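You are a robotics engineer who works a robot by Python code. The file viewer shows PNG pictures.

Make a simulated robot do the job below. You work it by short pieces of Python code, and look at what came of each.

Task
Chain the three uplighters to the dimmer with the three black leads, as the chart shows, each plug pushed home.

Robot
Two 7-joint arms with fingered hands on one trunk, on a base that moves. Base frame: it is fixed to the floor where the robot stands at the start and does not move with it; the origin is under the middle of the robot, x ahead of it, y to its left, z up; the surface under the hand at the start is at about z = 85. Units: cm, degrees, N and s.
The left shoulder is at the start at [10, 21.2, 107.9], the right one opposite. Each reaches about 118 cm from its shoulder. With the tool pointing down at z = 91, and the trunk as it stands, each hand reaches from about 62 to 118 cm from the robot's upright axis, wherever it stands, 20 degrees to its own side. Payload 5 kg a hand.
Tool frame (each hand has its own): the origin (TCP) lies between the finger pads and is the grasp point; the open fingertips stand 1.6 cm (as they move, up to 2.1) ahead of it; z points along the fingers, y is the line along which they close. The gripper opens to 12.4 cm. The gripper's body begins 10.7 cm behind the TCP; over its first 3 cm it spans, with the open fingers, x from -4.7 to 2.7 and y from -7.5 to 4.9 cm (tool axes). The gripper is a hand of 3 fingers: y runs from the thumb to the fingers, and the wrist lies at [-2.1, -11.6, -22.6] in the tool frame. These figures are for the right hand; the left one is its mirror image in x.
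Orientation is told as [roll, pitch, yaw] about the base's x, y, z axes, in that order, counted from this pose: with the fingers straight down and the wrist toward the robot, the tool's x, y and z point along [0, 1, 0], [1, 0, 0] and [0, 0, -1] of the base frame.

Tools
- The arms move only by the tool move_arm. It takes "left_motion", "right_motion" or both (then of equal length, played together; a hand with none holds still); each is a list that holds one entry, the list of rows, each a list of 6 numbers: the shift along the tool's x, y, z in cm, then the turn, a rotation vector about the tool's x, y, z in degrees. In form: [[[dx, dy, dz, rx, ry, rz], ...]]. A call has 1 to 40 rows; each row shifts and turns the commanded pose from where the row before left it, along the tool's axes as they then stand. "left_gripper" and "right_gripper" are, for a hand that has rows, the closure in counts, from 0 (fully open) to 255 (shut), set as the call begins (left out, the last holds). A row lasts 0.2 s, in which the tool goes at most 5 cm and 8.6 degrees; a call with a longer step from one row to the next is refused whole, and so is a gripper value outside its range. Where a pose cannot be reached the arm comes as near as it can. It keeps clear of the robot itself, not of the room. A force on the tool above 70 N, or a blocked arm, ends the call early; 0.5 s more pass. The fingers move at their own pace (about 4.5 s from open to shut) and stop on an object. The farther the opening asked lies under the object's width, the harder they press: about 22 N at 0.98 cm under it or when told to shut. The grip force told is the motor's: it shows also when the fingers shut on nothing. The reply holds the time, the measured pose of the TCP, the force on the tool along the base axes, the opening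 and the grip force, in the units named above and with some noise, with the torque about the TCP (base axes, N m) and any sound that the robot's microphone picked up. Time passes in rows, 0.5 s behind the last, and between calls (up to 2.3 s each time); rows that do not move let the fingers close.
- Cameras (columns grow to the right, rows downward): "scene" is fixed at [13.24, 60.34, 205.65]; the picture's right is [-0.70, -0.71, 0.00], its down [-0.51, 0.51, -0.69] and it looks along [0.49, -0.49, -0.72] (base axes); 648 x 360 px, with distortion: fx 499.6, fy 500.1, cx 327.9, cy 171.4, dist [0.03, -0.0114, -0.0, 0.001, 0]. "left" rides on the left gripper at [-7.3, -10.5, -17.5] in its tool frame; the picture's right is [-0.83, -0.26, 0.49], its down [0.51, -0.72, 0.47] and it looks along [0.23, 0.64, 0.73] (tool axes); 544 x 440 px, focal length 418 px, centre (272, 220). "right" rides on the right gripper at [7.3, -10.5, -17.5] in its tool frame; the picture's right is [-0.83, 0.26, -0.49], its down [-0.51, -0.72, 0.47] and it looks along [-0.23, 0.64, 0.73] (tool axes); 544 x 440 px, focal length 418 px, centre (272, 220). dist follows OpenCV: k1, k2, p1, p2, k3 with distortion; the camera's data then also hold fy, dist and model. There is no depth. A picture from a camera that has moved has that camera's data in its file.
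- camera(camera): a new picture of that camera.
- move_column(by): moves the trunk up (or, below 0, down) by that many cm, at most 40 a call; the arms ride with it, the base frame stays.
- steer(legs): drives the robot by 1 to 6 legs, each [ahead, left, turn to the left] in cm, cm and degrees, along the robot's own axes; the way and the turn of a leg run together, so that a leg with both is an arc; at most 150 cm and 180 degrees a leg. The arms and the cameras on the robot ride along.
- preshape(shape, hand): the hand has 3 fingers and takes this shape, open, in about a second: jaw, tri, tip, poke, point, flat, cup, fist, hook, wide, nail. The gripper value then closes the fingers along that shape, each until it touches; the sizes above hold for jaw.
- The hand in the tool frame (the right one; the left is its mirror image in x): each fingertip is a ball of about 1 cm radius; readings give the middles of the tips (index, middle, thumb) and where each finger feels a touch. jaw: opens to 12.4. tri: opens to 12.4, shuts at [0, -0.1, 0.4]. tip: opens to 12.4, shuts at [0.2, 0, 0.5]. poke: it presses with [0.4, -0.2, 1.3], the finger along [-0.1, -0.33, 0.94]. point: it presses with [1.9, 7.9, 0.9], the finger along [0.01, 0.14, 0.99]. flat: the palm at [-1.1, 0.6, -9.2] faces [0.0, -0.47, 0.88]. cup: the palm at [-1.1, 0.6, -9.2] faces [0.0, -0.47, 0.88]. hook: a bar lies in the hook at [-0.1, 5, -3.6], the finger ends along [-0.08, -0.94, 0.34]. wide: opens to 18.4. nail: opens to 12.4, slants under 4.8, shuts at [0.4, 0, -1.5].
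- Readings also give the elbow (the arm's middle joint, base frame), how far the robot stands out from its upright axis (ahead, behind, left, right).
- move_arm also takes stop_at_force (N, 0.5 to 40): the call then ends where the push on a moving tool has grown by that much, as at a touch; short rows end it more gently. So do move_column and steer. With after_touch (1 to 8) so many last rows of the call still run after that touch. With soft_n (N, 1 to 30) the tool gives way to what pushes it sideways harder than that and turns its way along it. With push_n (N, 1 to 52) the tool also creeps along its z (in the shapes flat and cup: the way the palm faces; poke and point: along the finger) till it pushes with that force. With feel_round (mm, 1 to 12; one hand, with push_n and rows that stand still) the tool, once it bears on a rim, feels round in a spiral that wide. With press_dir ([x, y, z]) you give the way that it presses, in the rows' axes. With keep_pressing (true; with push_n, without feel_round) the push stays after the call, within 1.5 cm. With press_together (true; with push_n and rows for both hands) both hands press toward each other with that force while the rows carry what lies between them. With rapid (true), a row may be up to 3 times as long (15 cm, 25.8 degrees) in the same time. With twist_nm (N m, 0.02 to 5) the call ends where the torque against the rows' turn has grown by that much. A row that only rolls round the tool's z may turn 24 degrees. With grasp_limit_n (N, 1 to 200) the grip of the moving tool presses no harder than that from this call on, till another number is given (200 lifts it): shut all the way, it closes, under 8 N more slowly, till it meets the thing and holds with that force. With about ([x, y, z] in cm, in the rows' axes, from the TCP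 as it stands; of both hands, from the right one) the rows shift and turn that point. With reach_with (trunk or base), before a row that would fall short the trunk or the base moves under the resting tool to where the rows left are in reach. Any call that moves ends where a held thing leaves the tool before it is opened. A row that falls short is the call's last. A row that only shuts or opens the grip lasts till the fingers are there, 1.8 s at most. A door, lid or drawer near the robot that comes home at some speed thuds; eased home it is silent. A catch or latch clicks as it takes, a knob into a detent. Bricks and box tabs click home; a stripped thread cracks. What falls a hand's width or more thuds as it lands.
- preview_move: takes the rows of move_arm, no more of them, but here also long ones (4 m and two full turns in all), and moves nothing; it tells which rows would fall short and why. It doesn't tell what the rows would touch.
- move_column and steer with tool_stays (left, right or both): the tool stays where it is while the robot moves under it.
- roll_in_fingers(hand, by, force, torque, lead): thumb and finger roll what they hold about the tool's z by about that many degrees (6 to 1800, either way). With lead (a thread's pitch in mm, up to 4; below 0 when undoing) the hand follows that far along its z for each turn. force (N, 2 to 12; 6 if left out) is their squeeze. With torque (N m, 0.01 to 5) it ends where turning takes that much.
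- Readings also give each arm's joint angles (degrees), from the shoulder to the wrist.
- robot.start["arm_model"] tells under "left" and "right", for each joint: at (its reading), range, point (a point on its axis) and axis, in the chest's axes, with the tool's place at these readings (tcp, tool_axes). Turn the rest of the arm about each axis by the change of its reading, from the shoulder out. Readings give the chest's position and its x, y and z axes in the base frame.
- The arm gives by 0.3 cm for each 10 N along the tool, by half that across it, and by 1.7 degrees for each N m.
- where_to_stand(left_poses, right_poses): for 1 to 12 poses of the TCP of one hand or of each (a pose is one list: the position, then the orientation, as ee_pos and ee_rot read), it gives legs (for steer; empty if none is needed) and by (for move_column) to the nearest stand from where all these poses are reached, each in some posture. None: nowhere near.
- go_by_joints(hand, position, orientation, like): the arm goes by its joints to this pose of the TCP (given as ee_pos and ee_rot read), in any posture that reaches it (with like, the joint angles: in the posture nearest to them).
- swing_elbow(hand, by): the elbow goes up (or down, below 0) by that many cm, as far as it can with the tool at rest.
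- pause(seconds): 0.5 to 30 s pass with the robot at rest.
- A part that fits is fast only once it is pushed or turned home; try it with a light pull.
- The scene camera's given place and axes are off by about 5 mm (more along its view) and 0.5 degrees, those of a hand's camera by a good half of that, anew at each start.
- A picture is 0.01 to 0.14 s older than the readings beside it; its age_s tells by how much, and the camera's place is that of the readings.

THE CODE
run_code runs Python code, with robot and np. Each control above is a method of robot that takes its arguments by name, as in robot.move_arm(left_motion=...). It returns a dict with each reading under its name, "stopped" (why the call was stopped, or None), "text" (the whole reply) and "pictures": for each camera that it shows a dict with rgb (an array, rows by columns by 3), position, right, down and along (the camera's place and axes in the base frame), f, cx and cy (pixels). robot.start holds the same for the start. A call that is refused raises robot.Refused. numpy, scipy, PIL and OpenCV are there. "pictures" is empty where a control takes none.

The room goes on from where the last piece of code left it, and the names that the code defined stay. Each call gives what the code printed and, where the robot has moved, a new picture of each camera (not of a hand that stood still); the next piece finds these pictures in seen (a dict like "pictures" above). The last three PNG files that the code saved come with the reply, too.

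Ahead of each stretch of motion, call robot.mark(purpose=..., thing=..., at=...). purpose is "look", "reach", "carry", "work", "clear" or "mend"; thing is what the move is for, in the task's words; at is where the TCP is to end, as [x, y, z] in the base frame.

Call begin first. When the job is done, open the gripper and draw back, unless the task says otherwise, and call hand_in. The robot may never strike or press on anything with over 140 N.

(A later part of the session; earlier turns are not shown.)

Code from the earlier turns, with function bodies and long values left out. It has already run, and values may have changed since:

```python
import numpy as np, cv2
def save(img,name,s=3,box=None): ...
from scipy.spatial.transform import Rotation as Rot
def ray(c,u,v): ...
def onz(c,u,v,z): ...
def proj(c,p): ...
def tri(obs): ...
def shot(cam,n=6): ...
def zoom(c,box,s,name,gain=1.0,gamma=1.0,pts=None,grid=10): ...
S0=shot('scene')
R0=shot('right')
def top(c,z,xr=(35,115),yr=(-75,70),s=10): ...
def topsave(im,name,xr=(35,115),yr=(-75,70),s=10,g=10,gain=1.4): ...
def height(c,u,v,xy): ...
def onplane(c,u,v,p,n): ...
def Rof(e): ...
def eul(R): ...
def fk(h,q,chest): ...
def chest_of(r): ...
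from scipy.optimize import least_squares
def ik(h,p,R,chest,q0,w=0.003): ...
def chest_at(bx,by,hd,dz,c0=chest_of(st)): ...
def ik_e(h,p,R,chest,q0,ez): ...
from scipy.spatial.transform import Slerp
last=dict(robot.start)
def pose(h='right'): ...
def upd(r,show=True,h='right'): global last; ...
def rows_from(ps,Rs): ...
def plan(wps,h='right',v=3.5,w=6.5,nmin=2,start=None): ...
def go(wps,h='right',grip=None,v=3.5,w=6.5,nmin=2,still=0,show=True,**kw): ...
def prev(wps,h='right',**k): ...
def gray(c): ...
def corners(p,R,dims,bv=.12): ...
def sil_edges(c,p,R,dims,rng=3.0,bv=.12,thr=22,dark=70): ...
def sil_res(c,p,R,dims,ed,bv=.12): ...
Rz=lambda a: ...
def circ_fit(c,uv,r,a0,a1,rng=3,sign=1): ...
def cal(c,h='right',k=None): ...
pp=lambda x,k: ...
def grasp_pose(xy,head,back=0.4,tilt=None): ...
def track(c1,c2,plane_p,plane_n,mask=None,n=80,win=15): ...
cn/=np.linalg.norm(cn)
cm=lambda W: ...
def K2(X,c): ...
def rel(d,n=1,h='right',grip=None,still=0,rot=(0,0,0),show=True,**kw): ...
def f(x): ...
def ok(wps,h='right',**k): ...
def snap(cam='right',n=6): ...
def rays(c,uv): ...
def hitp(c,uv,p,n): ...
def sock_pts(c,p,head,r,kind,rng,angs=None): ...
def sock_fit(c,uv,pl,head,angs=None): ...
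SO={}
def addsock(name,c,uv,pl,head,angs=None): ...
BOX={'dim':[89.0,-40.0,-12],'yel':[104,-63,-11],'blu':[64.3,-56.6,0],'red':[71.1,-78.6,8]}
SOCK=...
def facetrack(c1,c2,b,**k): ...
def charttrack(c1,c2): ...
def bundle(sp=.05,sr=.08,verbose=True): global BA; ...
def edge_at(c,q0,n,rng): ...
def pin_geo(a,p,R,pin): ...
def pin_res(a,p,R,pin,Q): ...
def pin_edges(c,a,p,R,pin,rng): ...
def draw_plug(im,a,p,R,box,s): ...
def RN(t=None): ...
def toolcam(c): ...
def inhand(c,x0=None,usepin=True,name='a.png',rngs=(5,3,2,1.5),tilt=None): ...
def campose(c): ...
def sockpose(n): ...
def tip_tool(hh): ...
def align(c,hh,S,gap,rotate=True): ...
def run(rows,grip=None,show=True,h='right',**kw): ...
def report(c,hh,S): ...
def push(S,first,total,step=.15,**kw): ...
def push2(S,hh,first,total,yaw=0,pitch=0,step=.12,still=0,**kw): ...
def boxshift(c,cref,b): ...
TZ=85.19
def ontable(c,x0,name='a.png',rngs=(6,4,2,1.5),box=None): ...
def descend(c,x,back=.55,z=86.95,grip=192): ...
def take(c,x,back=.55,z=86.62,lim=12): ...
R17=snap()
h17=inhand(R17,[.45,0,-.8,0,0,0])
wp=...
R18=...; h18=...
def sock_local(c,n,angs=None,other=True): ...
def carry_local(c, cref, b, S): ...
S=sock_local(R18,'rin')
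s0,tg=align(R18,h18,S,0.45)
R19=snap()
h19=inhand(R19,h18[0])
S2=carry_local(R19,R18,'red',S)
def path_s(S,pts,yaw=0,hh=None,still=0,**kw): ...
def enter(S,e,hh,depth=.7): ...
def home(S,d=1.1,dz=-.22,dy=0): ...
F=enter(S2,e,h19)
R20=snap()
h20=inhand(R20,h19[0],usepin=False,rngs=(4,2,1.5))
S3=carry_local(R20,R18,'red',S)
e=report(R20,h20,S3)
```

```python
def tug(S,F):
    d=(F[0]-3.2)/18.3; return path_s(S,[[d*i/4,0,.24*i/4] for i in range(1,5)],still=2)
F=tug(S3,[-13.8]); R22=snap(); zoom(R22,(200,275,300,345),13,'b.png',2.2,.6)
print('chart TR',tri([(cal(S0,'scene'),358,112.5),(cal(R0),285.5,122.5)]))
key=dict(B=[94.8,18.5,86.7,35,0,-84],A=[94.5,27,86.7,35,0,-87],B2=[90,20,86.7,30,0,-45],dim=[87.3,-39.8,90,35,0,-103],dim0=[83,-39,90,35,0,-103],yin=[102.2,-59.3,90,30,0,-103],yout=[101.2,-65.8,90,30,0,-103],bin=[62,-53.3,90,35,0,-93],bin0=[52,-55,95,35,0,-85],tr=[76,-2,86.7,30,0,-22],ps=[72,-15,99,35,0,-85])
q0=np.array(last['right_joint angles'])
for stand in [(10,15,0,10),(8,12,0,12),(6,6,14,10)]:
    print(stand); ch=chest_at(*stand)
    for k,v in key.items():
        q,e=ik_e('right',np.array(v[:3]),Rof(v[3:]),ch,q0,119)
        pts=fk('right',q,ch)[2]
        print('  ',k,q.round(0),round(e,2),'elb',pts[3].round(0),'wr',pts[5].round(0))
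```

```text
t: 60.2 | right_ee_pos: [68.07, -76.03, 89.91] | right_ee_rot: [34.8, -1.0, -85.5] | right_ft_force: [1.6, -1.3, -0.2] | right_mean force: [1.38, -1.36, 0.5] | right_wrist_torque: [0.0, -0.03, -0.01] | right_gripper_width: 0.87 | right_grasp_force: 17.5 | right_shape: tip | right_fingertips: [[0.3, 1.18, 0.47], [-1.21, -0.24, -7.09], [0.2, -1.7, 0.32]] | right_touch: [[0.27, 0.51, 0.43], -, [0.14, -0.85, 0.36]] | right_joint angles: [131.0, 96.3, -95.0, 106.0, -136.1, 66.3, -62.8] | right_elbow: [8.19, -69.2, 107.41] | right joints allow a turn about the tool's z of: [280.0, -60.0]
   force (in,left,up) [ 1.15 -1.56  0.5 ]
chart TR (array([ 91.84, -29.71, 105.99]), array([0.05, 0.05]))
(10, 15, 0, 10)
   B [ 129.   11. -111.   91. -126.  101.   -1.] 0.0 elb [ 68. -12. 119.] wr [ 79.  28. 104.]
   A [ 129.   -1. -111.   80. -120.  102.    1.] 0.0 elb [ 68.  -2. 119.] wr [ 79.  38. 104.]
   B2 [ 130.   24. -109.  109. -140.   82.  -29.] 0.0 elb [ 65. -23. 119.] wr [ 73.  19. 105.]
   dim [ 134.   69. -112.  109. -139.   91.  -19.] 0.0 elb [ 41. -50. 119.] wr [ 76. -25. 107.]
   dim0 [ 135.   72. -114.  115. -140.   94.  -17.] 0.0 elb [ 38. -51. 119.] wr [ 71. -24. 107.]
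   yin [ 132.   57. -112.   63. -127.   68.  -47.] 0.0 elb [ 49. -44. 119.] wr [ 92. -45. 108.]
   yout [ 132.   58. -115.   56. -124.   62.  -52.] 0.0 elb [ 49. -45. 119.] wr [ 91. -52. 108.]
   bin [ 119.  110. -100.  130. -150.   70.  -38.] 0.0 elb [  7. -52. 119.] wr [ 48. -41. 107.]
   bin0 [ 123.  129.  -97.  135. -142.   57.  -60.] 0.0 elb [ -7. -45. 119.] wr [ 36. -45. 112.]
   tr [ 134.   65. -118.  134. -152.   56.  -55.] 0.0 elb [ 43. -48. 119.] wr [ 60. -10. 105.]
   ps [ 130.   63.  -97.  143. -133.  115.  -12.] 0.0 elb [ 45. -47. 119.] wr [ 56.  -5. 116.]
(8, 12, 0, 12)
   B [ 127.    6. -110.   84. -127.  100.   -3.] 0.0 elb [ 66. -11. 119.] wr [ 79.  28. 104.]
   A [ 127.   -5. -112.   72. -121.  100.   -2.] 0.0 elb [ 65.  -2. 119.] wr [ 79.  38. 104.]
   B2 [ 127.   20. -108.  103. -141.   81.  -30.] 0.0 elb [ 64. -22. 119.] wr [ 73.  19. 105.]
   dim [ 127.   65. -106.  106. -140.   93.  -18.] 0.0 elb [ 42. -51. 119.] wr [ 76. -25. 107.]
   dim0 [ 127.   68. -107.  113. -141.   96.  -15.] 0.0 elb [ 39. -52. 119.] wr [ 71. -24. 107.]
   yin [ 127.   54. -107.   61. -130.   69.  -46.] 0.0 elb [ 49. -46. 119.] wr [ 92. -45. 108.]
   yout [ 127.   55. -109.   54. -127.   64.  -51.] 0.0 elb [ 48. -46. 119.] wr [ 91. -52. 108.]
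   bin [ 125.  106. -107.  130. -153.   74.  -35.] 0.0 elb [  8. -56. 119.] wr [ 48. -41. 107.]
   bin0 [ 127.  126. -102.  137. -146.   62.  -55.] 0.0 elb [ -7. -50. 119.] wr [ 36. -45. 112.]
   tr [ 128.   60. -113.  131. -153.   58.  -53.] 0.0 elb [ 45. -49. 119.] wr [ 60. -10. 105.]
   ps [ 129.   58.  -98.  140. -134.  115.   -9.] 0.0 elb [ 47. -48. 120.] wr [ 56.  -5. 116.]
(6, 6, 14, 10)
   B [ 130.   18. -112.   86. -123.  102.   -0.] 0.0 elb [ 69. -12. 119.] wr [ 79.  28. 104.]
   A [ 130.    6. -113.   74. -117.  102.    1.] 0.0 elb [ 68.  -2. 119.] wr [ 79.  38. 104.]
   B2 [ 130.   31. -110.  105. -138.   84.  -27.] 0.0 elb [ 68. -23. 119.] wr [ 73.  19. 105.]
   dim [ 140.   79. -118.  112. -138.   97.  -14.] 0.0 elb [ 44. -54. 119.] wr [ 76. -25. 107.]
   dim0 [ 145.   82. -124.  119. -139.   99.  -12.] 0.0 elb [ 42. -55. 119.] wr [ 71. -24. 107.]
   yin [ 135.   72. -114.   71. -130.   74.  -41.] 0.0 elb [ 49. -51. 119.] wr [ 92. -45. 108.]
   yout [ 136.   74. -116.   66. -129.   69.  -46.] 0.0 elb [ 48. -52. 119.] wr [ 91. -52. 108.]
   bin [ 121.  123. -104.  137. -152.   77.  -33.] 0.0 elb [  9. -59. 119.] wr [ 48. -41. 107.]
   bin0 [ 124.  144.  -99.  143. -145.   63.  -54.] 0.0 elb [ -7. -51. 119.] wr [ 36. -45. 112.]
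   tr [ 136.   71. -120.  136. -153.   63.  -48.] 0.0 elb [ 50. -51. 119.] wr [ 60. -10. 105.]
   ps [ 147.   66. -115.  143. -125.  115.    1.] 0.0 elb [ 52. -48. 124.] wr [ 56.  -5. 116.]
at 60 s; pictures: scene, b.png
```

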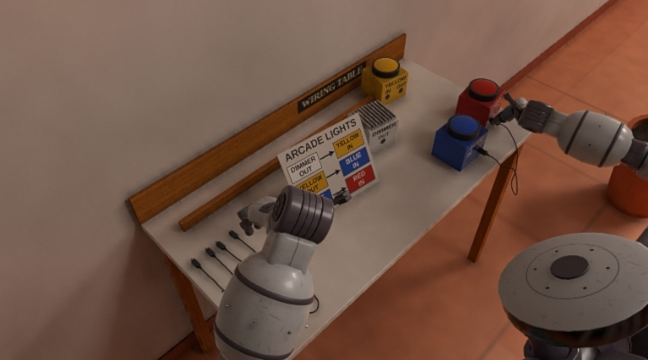

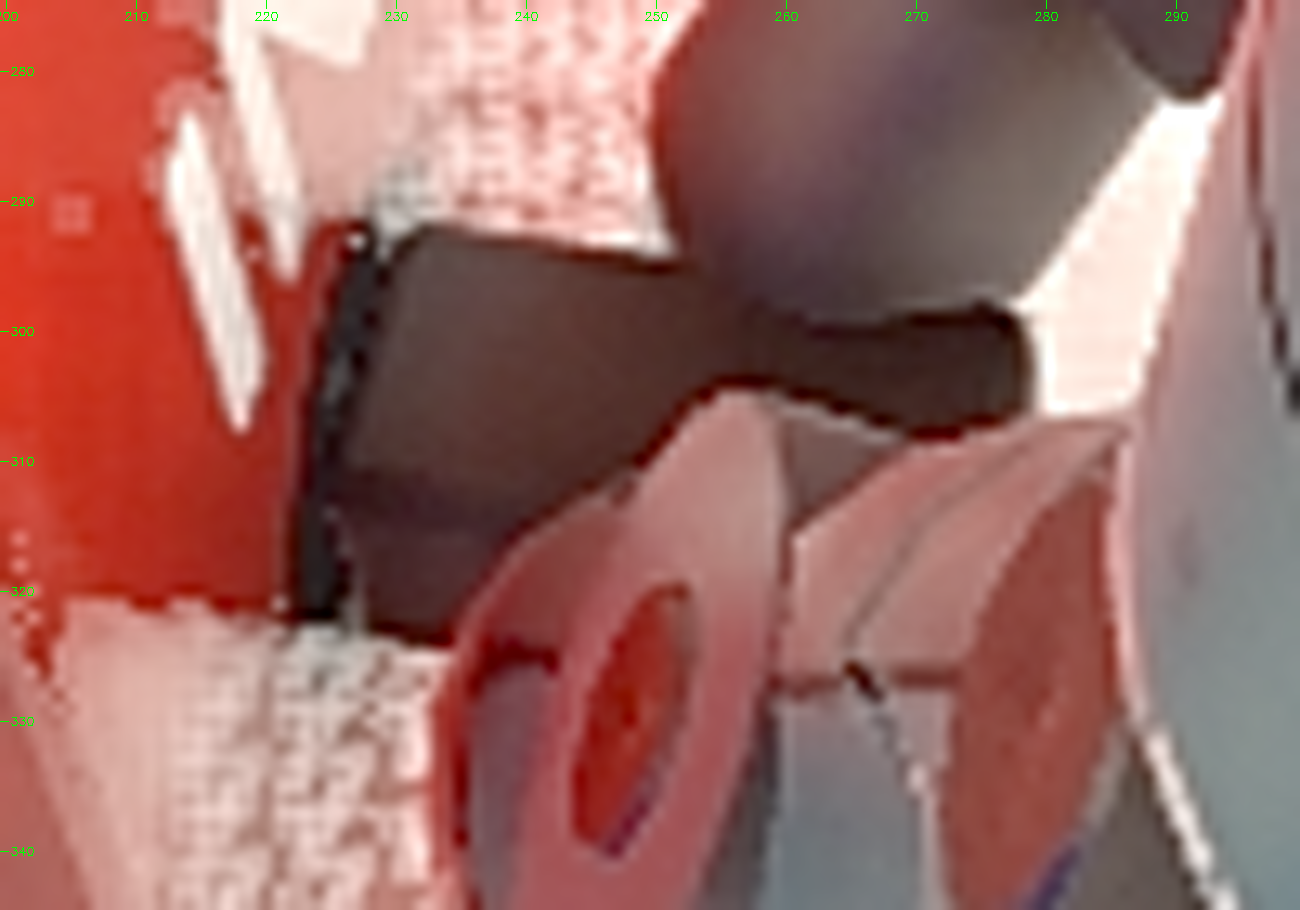

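```python
F=path_s(S3,[[-.11,-.03,.03]],still=2)
if F[0]>2:
    p,R=pose(); robot.mark(purpose='clear',thing='plug in red IN',at=list(p+[-5,0,19]))
    run([[0.]*6]*3+plan([(p+[-1.5,0,3],None),(p+[-5,0,7],None)],v=2.5)[0],grip=188)
    R23=snap(); zoom(R23,(120,250,300,400),7,'a.png',1.8,.7)
    robot.mark(purpose='reach',thing='plug of the second black lead',at=[94.8,18.5,86.7])
    r=upd(robot.move_column(by=12)); print(r['chest position'],r['chest axes'],r['left_ee_pos'])
    r=upd(robot.steer(legs=[[8,13,0]])); print(r['chest position'],r['chest axes'],r['left_ee_pos'],r['robot x, y, heading'])
```

```text
t: 60.9 | right_ee_pos: [68.03, -75.95, 89.82] | right_ee_rot: [34.8, -1.0, -85.5] | right_ft_force: [3.9, -0.1, -0.1] | right_mean force: [4.25, -0.35, 0.64] | right_wrist_torque: [-0.02, -0.01, 0.0] | right_gripper_width: 0.87 | right_grasp_force: 17.3 | right_shape: tip | right_fingertips: [[0.24, 1.19, 0.52], [-1.21, -0.24, -7.09], [0.2, -1.7, 0.32]] | right_touch: [[0.3, 0.55, 0.51], -, [0.27, -0.84, 0.36]] | right_joint angles: [131.0, 96.4, -95.0, 106.0, -136.1, 66.2, -62.8] | right_elbow: [8.19, -69.2, 107.41] | right joints allow a turn about the tool's z of: [280.0, -60.0]
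   force (in,left,up) [ 4.14 -1.01  0.64]
t: 64.8 | right_ee_pos: [62.7, -76.0, 96.95] | right_ee_rot: [34.8, -1.0, -85.8] | right_ft_force: [-0.1, 0.4, -0.2] | right_wrist_torque: [-0.01, -0.01, -0.03] | right_gripper_width: 3.13 | right_grasp_force: 0.1 | right_shape: tip | right_fingertips: [[0.12, 2.61, 0.53], [-1.35, -0.41, -5.68], [0.08, -2.68, 0.51]] | right_joint angles: [132.4, 101.9, -86.9, 111.0, -130.9, 72.6, -69.7] | right_elbow: [3.72, -68.68, 107.19] | right joints allow a turn about the tool's z of: [280.0, -60.0]
t: 66.7 | right_ee_pos: [62.86, -75.87, 108.8] | right_ee_rot: [34.8, -1.0, -85.9] | right_ft_force: [0.0, -0.1, 1.2] | right_wrist_torque: [0.02, 0.01, 0.01] | right_gripper_width: 3.13 | right_grasp_force: 0.0 | right_shape: tip | right_fingertips: [[0.12, 2.61, 0.53], [-1.35, -0.41, -5.68], [-0.01, -2.77, 0.32]] | right_joint angles: [72.3, 105.2, -43.3, 108.9, -125.9, 62.7, -60.8] | right_elbow: [3.14, -68.06, 128.68]
[6.35, -0.05, 120.25] [[0.861, 0.0, -0.5085], [-0.0001, 1.0, -0.0001], [0.5085, 0.0002, 0.861]] [64.61, 25.61, 130.72]
t: 69.0 | right_ee_pos: [70.88, -62.89, 108.91] | right_ee_rot: [34.6, -1.2, -85.7] | right_ft_force: [0.9, -0.7, 0.2] | right_wrist_torque: [-0.03, 0.02, -0.02] | right_gripper_width: 3.13 | right_grasp_force: 0.0 | right_shape: tip | right_fingertips: [[0.12, 2.61, 0.53], [-1.35, -0.41, -5.68], [-0.01, -2.77, 0.32]] | right_joint angles: [72.3, 105.1, -43.2, 108.8, -125.9, 63.1, -61.1] | right_elbow: [11.28, -55.07, 128.21]
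[14.31, 12.9, 120.23] [[0.8611, -0.0001, -0.5085], [-0.0003, 1.0, -0.0008], [0.5085, 0.0008, 0.8611]] [72.41, 38.68, 130.84] [7.86, 12.92, 0.2]
at 69 s; pictures: scene, right, left, a.png
```

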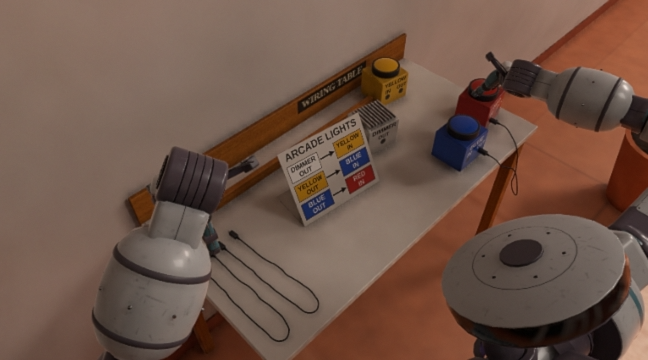

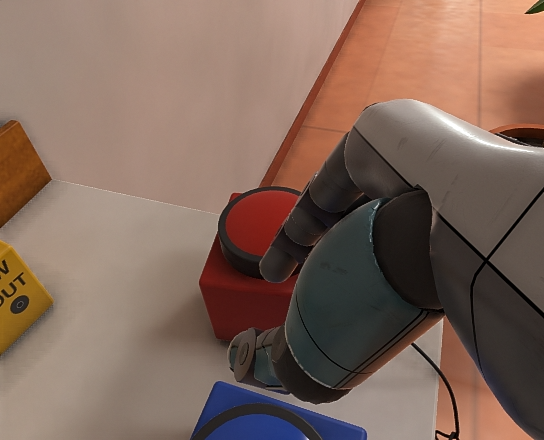

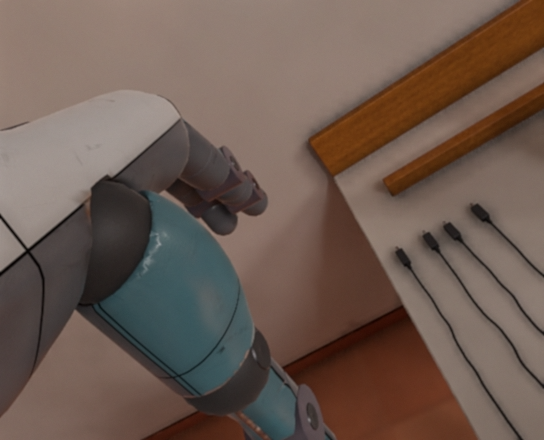

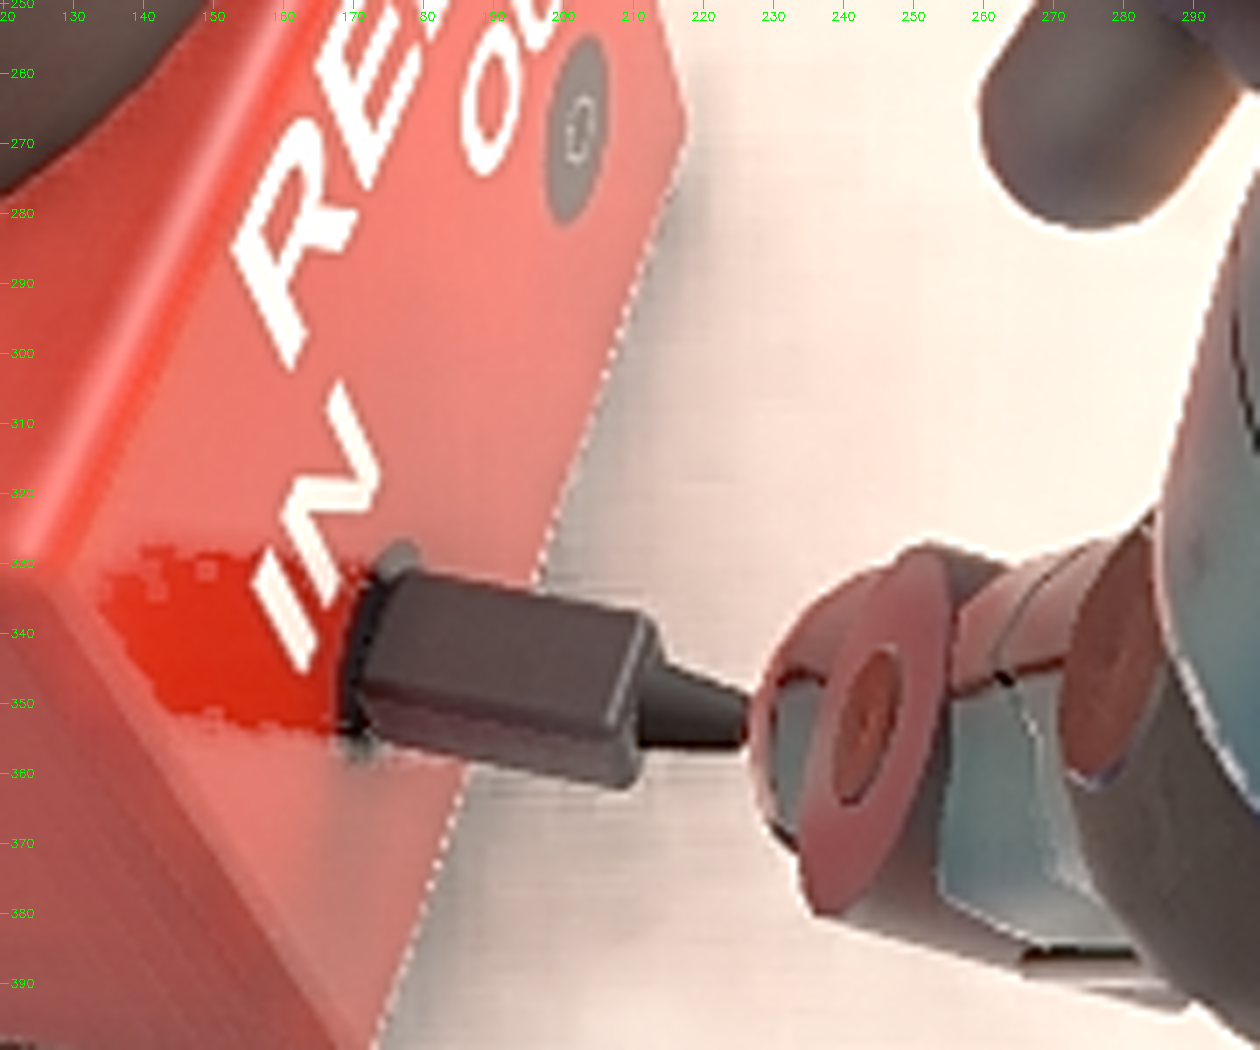

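```python
HS=np.array([[0.2,2.6,.5,1],[1,4,-3,1.3],[1.8,4,-8,1.6],[-1.6,3.5,-3,1.6],[-2,3,-9,2],[0,-2.8,.4,1.3],[0,-4.5,-3,1.6],[0,-5,-8,2.3],[-1,-1.5,-12,4.5],[-2,-7,-17,4.5],[7.3,-10.5,-17.5,3],[-2.1,-11.6,-22.6,6.6]])
def obst():
    O={}
    for b,(x,y,h) in BOX.items():
        R=Rz(h); c=np.r_[x,y,TZ+5.5]+R[:,0]*6; O[b]=(c,R,np.array([6,6.3,5.5])); O[b+'top']=(c+[0,0,5.5],R,np.array([5,5,3.5] if b!='dim' else [5.5,5.8,1]))
    e1=np.array([-.115,-.993,0]); e2=np.cross(cn,e1); e2*=np.sign(e2[2]); O['chart']=(np.array([83.7,1.6,TZ])+e1*15.1+e2*12.3,np.array([e1,e2,cn]).T,np.array([15.1,12.3,.3]))
    return O
def clear(wps,**k):
    _,P_,R_=plan(wps,**k); out={}
    for n,(c,R,hf) in obst().items():
        d=np.array([np.linalg.norm(np.maximum(abs((p+HS[:,:3]@Rt.T-c)@R)-hf,0),axis=1)-HS[:,3] for p,Rt in zip(P_,R_)]); i,j=np.unravel_index(d.argmin(),d.shape)
        if d.min()<8: out[n]=(round(float(d.min()),1),int(i),int(j))
    print('clearance',out); return min([v[0] for v in out.values()]+[9])
def hover(x,back=.55,tilt=None,up=2.2):
    g,e=grasp_pose(x[:2],x[2],back,tilt); return (np.r_[g,86.9+up]+Rz(x[2])[:,1]*up*.4,e)
xB=BA['plugs'][3].copy()
wp=[([77,-32,106],[35,0,-78]),([79,0,101],[35,0,-72]),([88,16,94],[35,0,-80]),hover(xB)]
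if clear(wp)>3 and ok(wp,v=4):
    go(wp,v=4,grip=192,still=1); R24=snap(); x=ontable(R24,xB,rngs=(9,5,3,1.5))
```

```text
clearance {'blutop': (6.8, 5, 0), 'chart': (7.7, 22, 0)}
25 every row is in reach
t: 74.5 | right_ee_pos: [94.63, 19.13, 88.96] | right_ee_rot: [34.8, -0.2, -83.6] | right_ft_force: [0.3, -0.5, -0.1] | right_wrist_torque: [0.02, -0.03, -0.01] | right_gripper_width: 2.98 | right_grasp_force: 0.0 | right_shape: tip | right_fingertips: [[0.08, 2.46, 0.49], [-1.35, -0.41, -5.68], [0.01, -2.58, 0.4]] | right_joint angles: [124.7, 5.9, -112.1, 82.0, -123.6, 97.3, -5.3] | right_elbow: [64.19, -9.8, 121.4] | right joints allow a turn about the tool's z of: [230.0, -90.0]
on table [95.6  18.76  6.72] 59 0.39
at 75 s; pictures: scene, right, a.png
```

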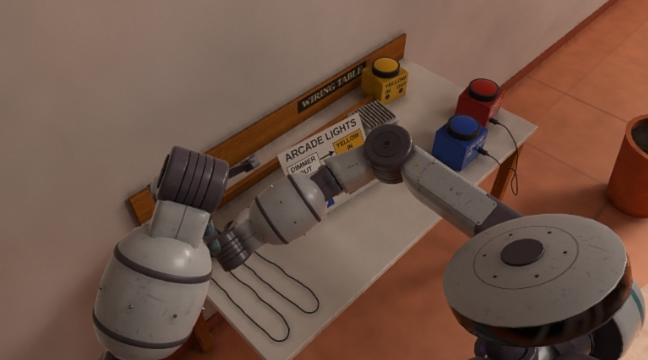

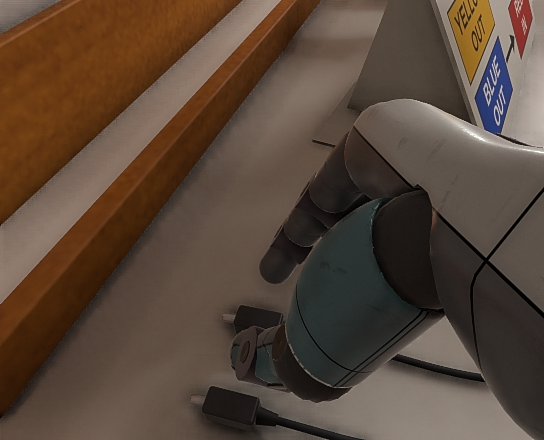

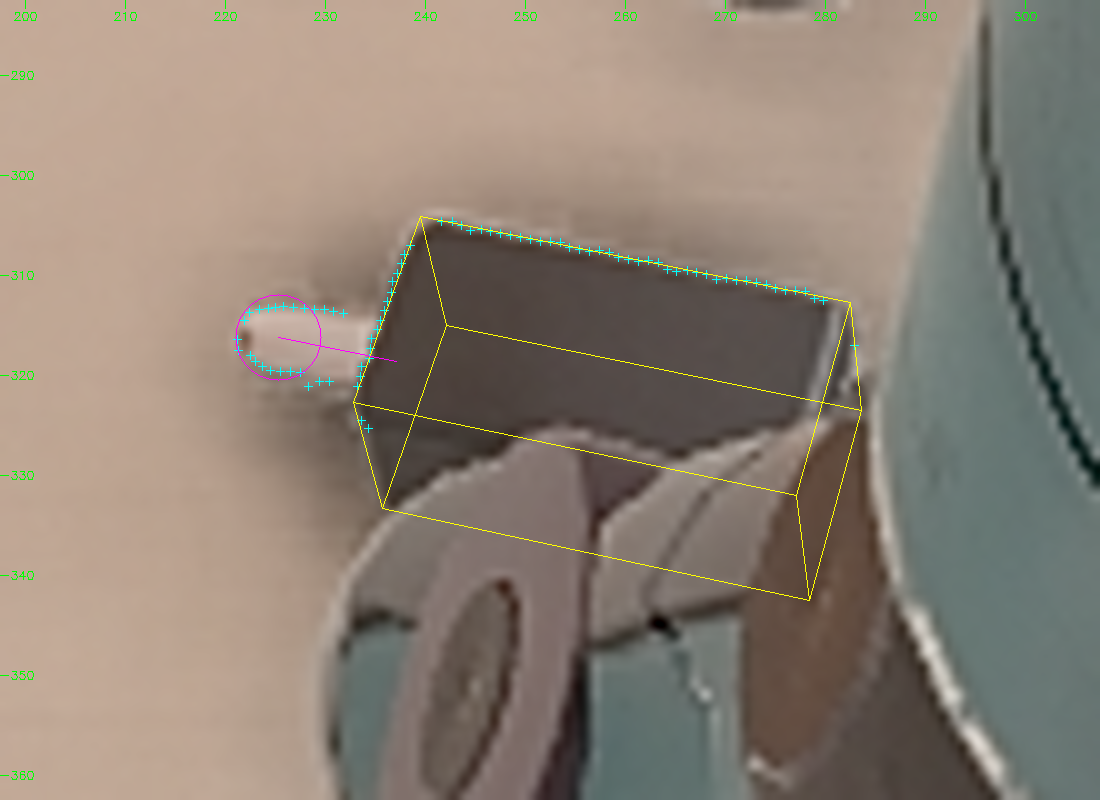

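```python
def pick(c,x,back=.55,tilt=None,z=86.62,lim=12):
    g,e=grasp_pose(x[:2],x[2],back,tilt); p,R=campose(c); Rg=Rof(e); g=np.array(g)
    ps=[p,np.r_[(p[:2]+2*g)/3,p[2]-.5],np.r_[g,z+1.1],np.r_[g,z+.45],np.r_[g,z+.15],np.r_[g,z]]
    Rm=Slerp([0,1],Rot.from_matrix([R,Rg]))(.6).as_matrix()
    r=run(rows_from(ps,[R,Rm]+[Rg]*4)); fz=r['right_ft_force'][2]
    dz=float(np.clip((fz-3.8)/20,-.25,.2))
    p,R=pose(); return run(rows_from([p,p+[0,0,dz]],[R,R])+[[0.]*6]*4,grip=255,grasp_limit_n=lim)
pick(R24,x)
robot.mark(purpose='carry',thing='plug of the second black lead to dimmer OUT',at=[83.5,-39.3,90])
rel([-.8,0,2.8],4)
R25=snap(); h25=inhand(R25,[.45,0,-.8,0,0,3])
```

```text
t: 75.8 | right_ee_pos: [94.89, 18.73, 86.75] | right_ee_rot: [35.3, 0.1, -83.1] | right_ft_force: [0.2, 0.2, 2.3] | right_wrist_torque: [0.06, -0.01, 0.0] | right_gripper_width: 3.01 | right_grasp_force: 0.1 | right_shape: tip | right_fingertips: [[0.08, 2.46, 0.49], [-1.35, -0.41, -5.68], [0.09, -2.6, 0.4]] | right_touch: [-, -, [-0.69, -2.73, 1.61]] | right_joint angles: [123.1, 6.2, -113.0, 81.8, -125.3, 95.6, -4.4] | right_elbow: [64.09, -10.16, 120.13] | right joints allow a turn about the tool's z of: [230.0, -80.0]
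t: 78.1 | right_ee_pos: [94.7, 18.67, 86.56] | right_ee_rot: [35.3, 0.2, -83.1] | right_ft_force: [0.9, 1.1, 2.3] | right_mean force: [-0.05, 1.28, 2.86] | right_wrist_torque: [0.04, -0.04, -0.01] | right_gripper_width: 0.82 | right_grasp_force: 12.1 | right_shape: tip | right_fingertips: [[0.36, 1.14, 0.44], [-1.3, -0.21, -7.03], [0.21, -1.6, 0.31]] | right_touch: [[0.26, 0.63, 0.45], -, [0.06, -1.07, 0.61]] | right_joint angles: [123.0, 6.2, -113.0, 81.8, -125.4, 95.6, -4.3] | right_elbow: [64.01, -10.29, 120.19] | right joints allow a turn about the tool's z of: [230.0, -80.0]
t: 79.3 | right_ee_pos: [94.06, 18.56, 89.35] | right_ee_rot: [35.3, 0.1, -83.1] | right_ft_force: [-0.1, 1.0, -0.5] | right_wrist_torque: [0.01, 0.01, 0.02] | right_gripper_width: 0.68 | right_grasp_force: 5.5 | right_shape: tip | right_fingertips: [[0.28, 1.33, 0.58], [-1.3, -0.21, -7.03], [0.09, -1.73, 0.43]] | right_touch: [[0.26, 0.62, 0.45], -, [0.14, -0.82, 0.43]] | right_joint angles: [125.0, 7.0, -111.9, 84.2, -124.1, 97.4, -4.5] | right_elbow: [63.77, -10.86, 121.85] | right joints allow a turn about the tool's z of: [230.0, -80.0]
inhand [ 0.41  0.05 -0.7   0.85  3.49  3.69] n 47 25 med 0.47 [-0.29 -0.56 -0.21] tip(nominal axes) [ 3.21  0.26 -1.15]
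at 79 s; pictures: scene, right, a.png
```

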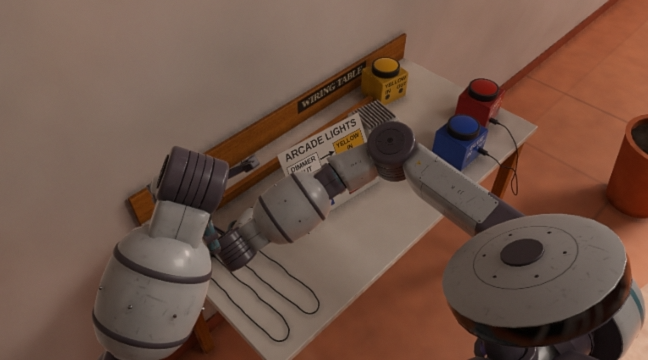

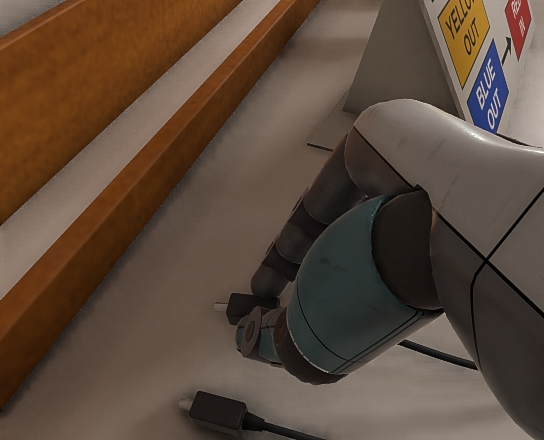

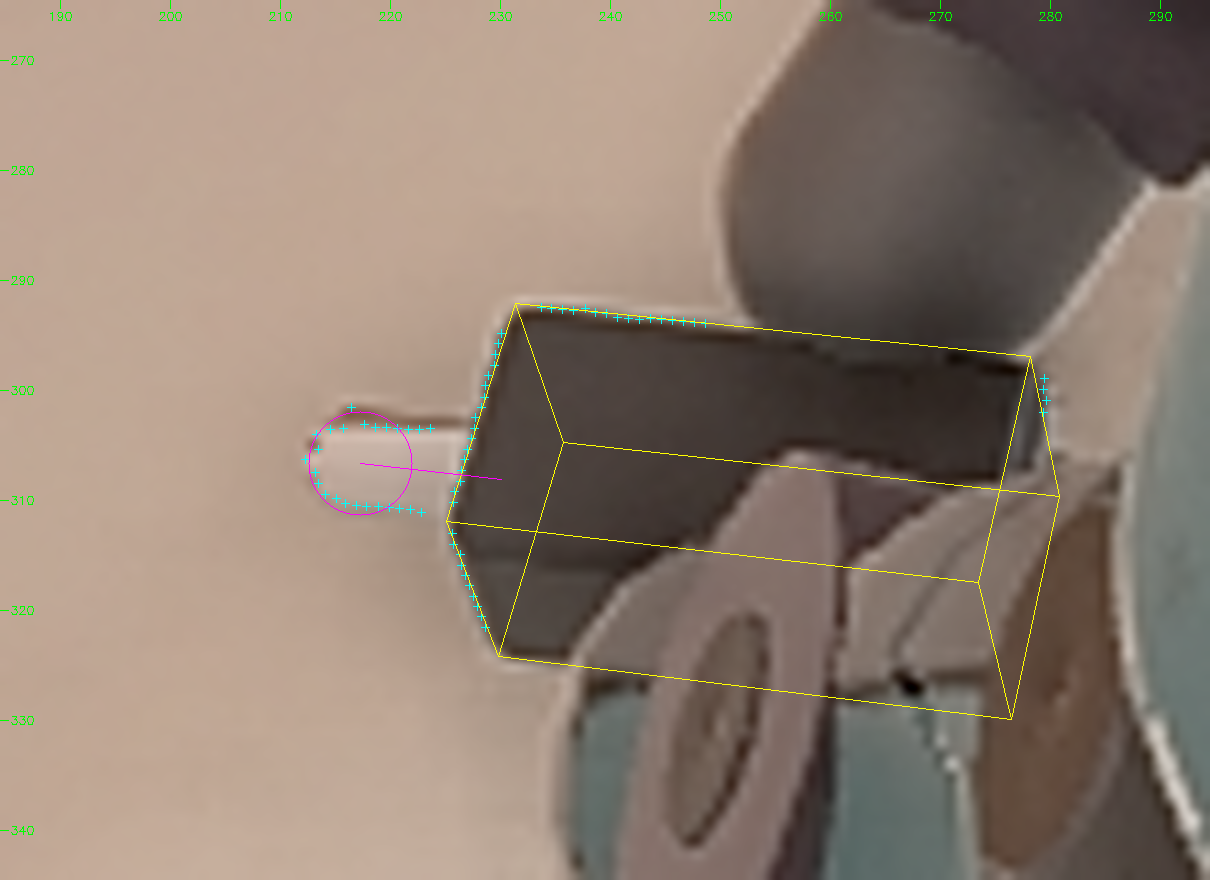

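```python
BOX['dim'][2]=-12
s0,tg=align(R25,h19,sockpose('dim'),3.0); print(tg[0],eul(tg[1]))
wp=[([86,14,97],[35,0,-78]),([76,0,99],[35,0,-72]),([73,-25,98],[35,0,-80]),([75,-42,94],[35,0,-95]),tg]
if clear(wp)>2.5 and ok(wp,v=3,w=5):
    go(wp,v=3,w=5,still=1)
    R26=snap(); h26=inhand(R26,h25[0]); S=sock_local(R26,'dim'); report(R26,h26,S)
    zoom(R26,(100,200,300,440),6,'b.png',1.6,.8);
```

```text
[ 83.23 -39.11  89.83] [  35.13    0.19 -104.88]
clearance {'dim': (4.6, 25, 5), 'dimtop': (6.9, 25, 1), 'blu': (3.2, 22, 1), 'blutop': (4.5, 22, 1), 'chart': (4.1, 25, 6)}
29 every row is in reach
t: 85.8 | right_ee_pos: [82.97, -38.83, 89.71] | right_ee_rot: [34.9, 0.5, -105.2] | right_ft_force: [0.0, -0.7, -0.2] | right_wrist_torque: [-0.03, 0.0, 0.0] | right_gripper_width: 0.81 | right_grasp_force: 5.6 | right_shape: tip | right_fingertips: [[0.28, 1.33, 0.58], [-1.29, -0.32, -7.05], [0.24, -1.63, 0.47]] | right_touch: [[0.33, 0.47, 0.57], -, [0.23, -0.8, 0.37]] | right_joint angles: [134.6, 63.7, -123.0, 109.1, -135.1, 91.1, -10.7] | right_elbow: [39.49, -49.88, 122.99] | right joints allow a turn about the tool's z of: [210.0, -40.0]
inhand [ 0.45  0.06 -0.76  3.2   1.16  1.55] n 42 25 med 0.21 [-0.09 -0.22 -0.63] tip(nominal axes) [ 3.32  0.14 -1.09]
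{'edge': (array([ 89.39, -40.4 ,  88.9 ]), np.float64(1.093), array([157.82, 294.18]), np.float64(0.02)), 'ring': (array([ 89.44, -40.17,  88.97]), np.float64(0.398), array([155.82, 297.  ]), np.float64(0.021))}
{'edge': (array([ 89.39, -40.4 ,  88.9 ]), np.float64(1.093), array([157.81, 294.19]), np.float64(0.021)), 'ring': (array([ 89.38, -40.44,  88.83]), np.float64(0.352), array([158.38, 294.24]), np.float64(0.01))}
socket model [ 89.42 -40.23  88.91] -12 local [ 89.34 -40.31  89.03 -10.59] 0.25
tip rel socket (in,left,up) [-3.15  0.   -0.24] axis (left,up) deg [-3.08 -1.21]
at 86 s; pictures: scene, right, a.png, b.png
```

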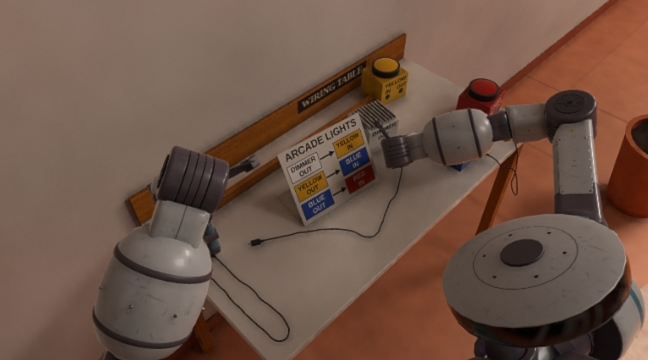

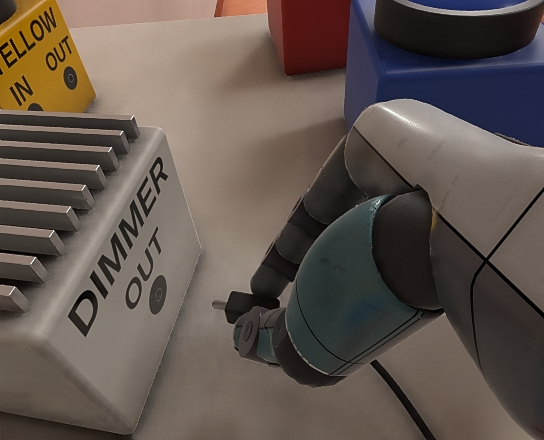

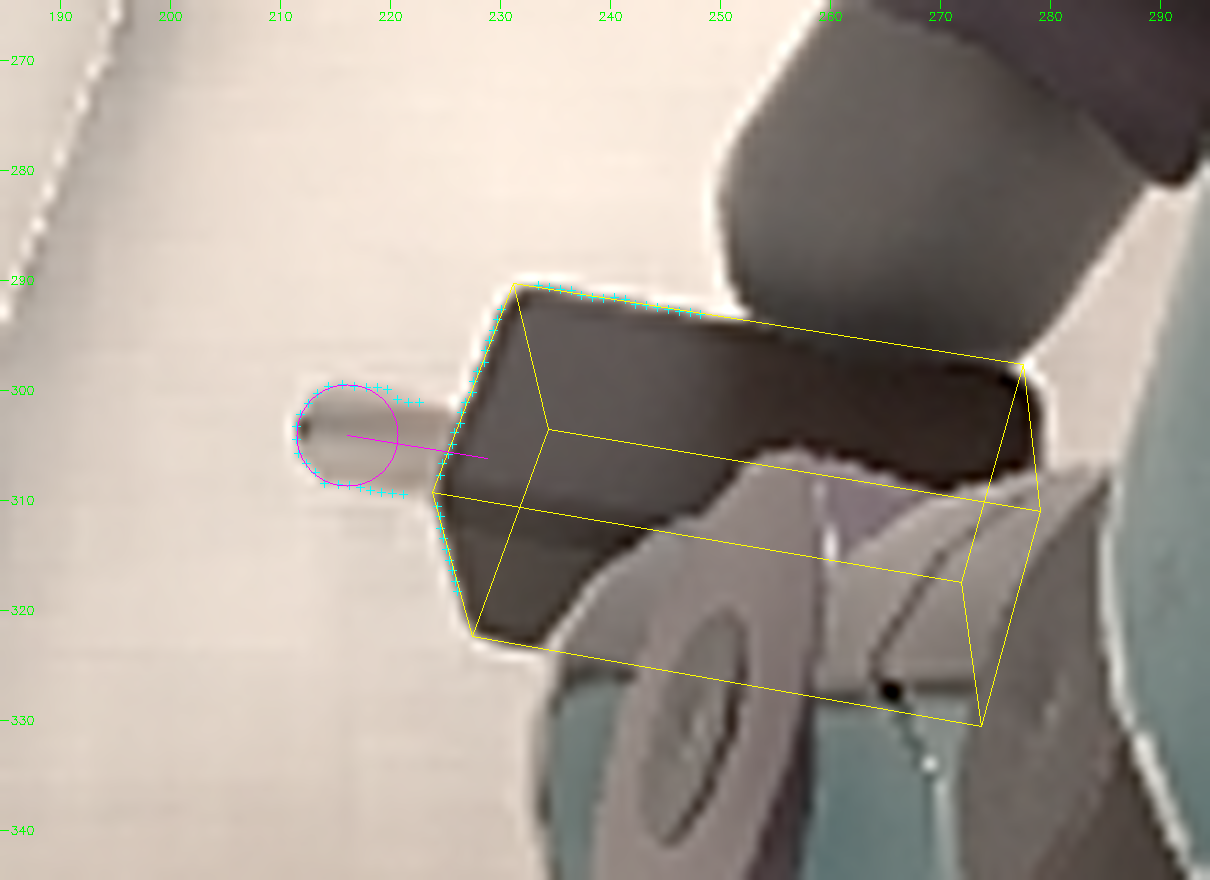

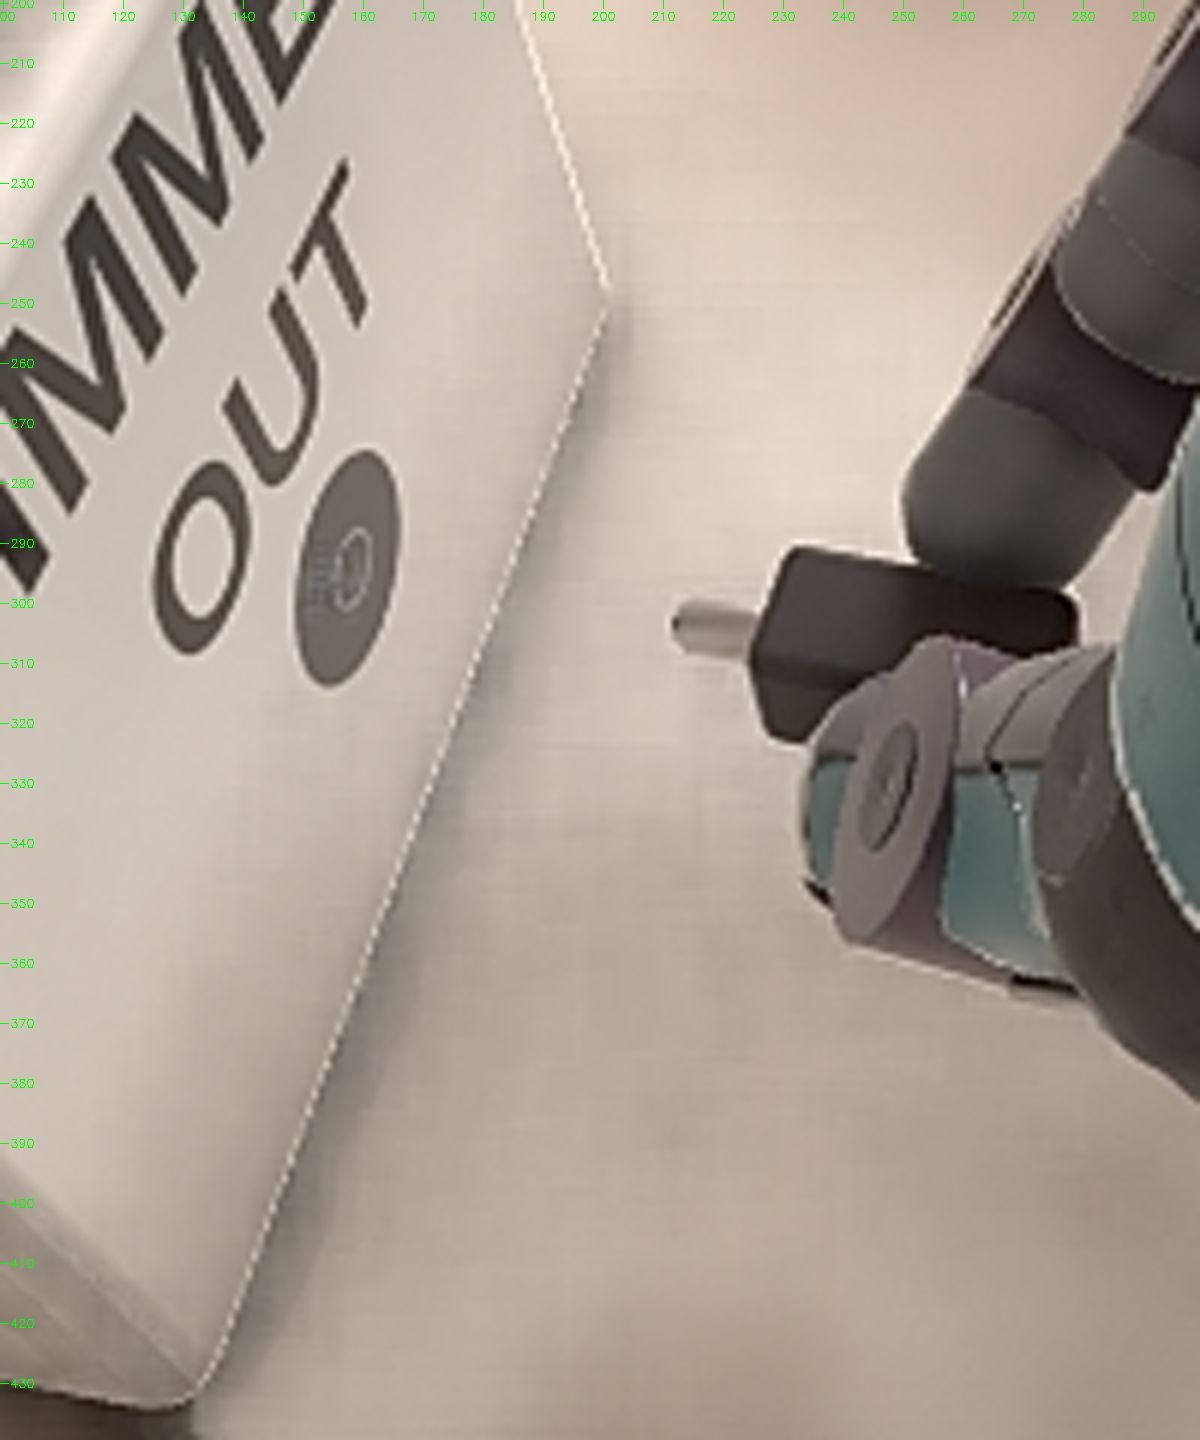

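```python
a=cal(R26); d=onz(a,135,426,TZ)-onz(a,199.5,255,TZ); hd=np.degrees(np.arctan2(d[1],d[0]))-90; print(hd)
S=(onz(a,157.81,294.19,88.95),Rz(hd)); BOX['dim']=[S[0][0],S[0][1],hd]
s0,tg=align(R26,h26,S,0.45); print(tg[0]-s0[0],eul(tg[1]))
run(plan([tg],start=s0,v=1.0)[0]+[[0.]*6])
R27=snap(); h27=inhand(R27,h26[0]); S2=carry_local(R27,R26,'dim',S); e=report(R27,h27,S2);report(R27,h26,S2)
```

```text
-10.66051822395913
[ 2.63 -0.72  0.09] [  36.15    0.42 -102.21]
t: 87.3 | right_ee_pos: [85.59, -39.7, 89.81] | right_ee_rot: [36.0, 0.1, -102.0] | right_ft_force: [-0.7, -0.6, -0.7] | right_wrist_torque: [-0.02, 0.0, -0.02] | right_gripper_width: 0.81 | right_grasp_force: 5.8 | right_shape: tip | right_fingertips: [[0.28, 1.33, 0.58], [-1.26, -0.3, -7.13], [0.24, -1.63, 0.47]] | right_touch: [[0.3, 0.48, 0.54], -, [0.23, -0.94, 0.44]] | right_joint angles: [134.1, 63.2, -122.6, 106.1, -137.0, 87.1, -13.8] | right_elbow: [40.09, -49.46, 122.84] | right joints allow a turn about the tool's z of: [210.0, -40.0]
inhand [ 0.46  0.05 -0.8   2.63  0.76  1.53] n 42 25 med 0.17 [-0.11 -0.23 -0.45] tip(nominal axes) [ 3.34  0.13 -1.12]
face shift [ 0.01  0.05 -0.04  0.02 -0.02  0.11] 29 0.21
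tip rel socket (in,left,up) [-0.43 -0.07  0.05] axis (left,up) deg [0.13 0.1 ]
tip rel socket (in,left,up) [-0.44 -0.06  0.07] axis (left,up) deg [ 0.15 -0.3 ]
at 87 s; pictures: scene, right, a.png
```

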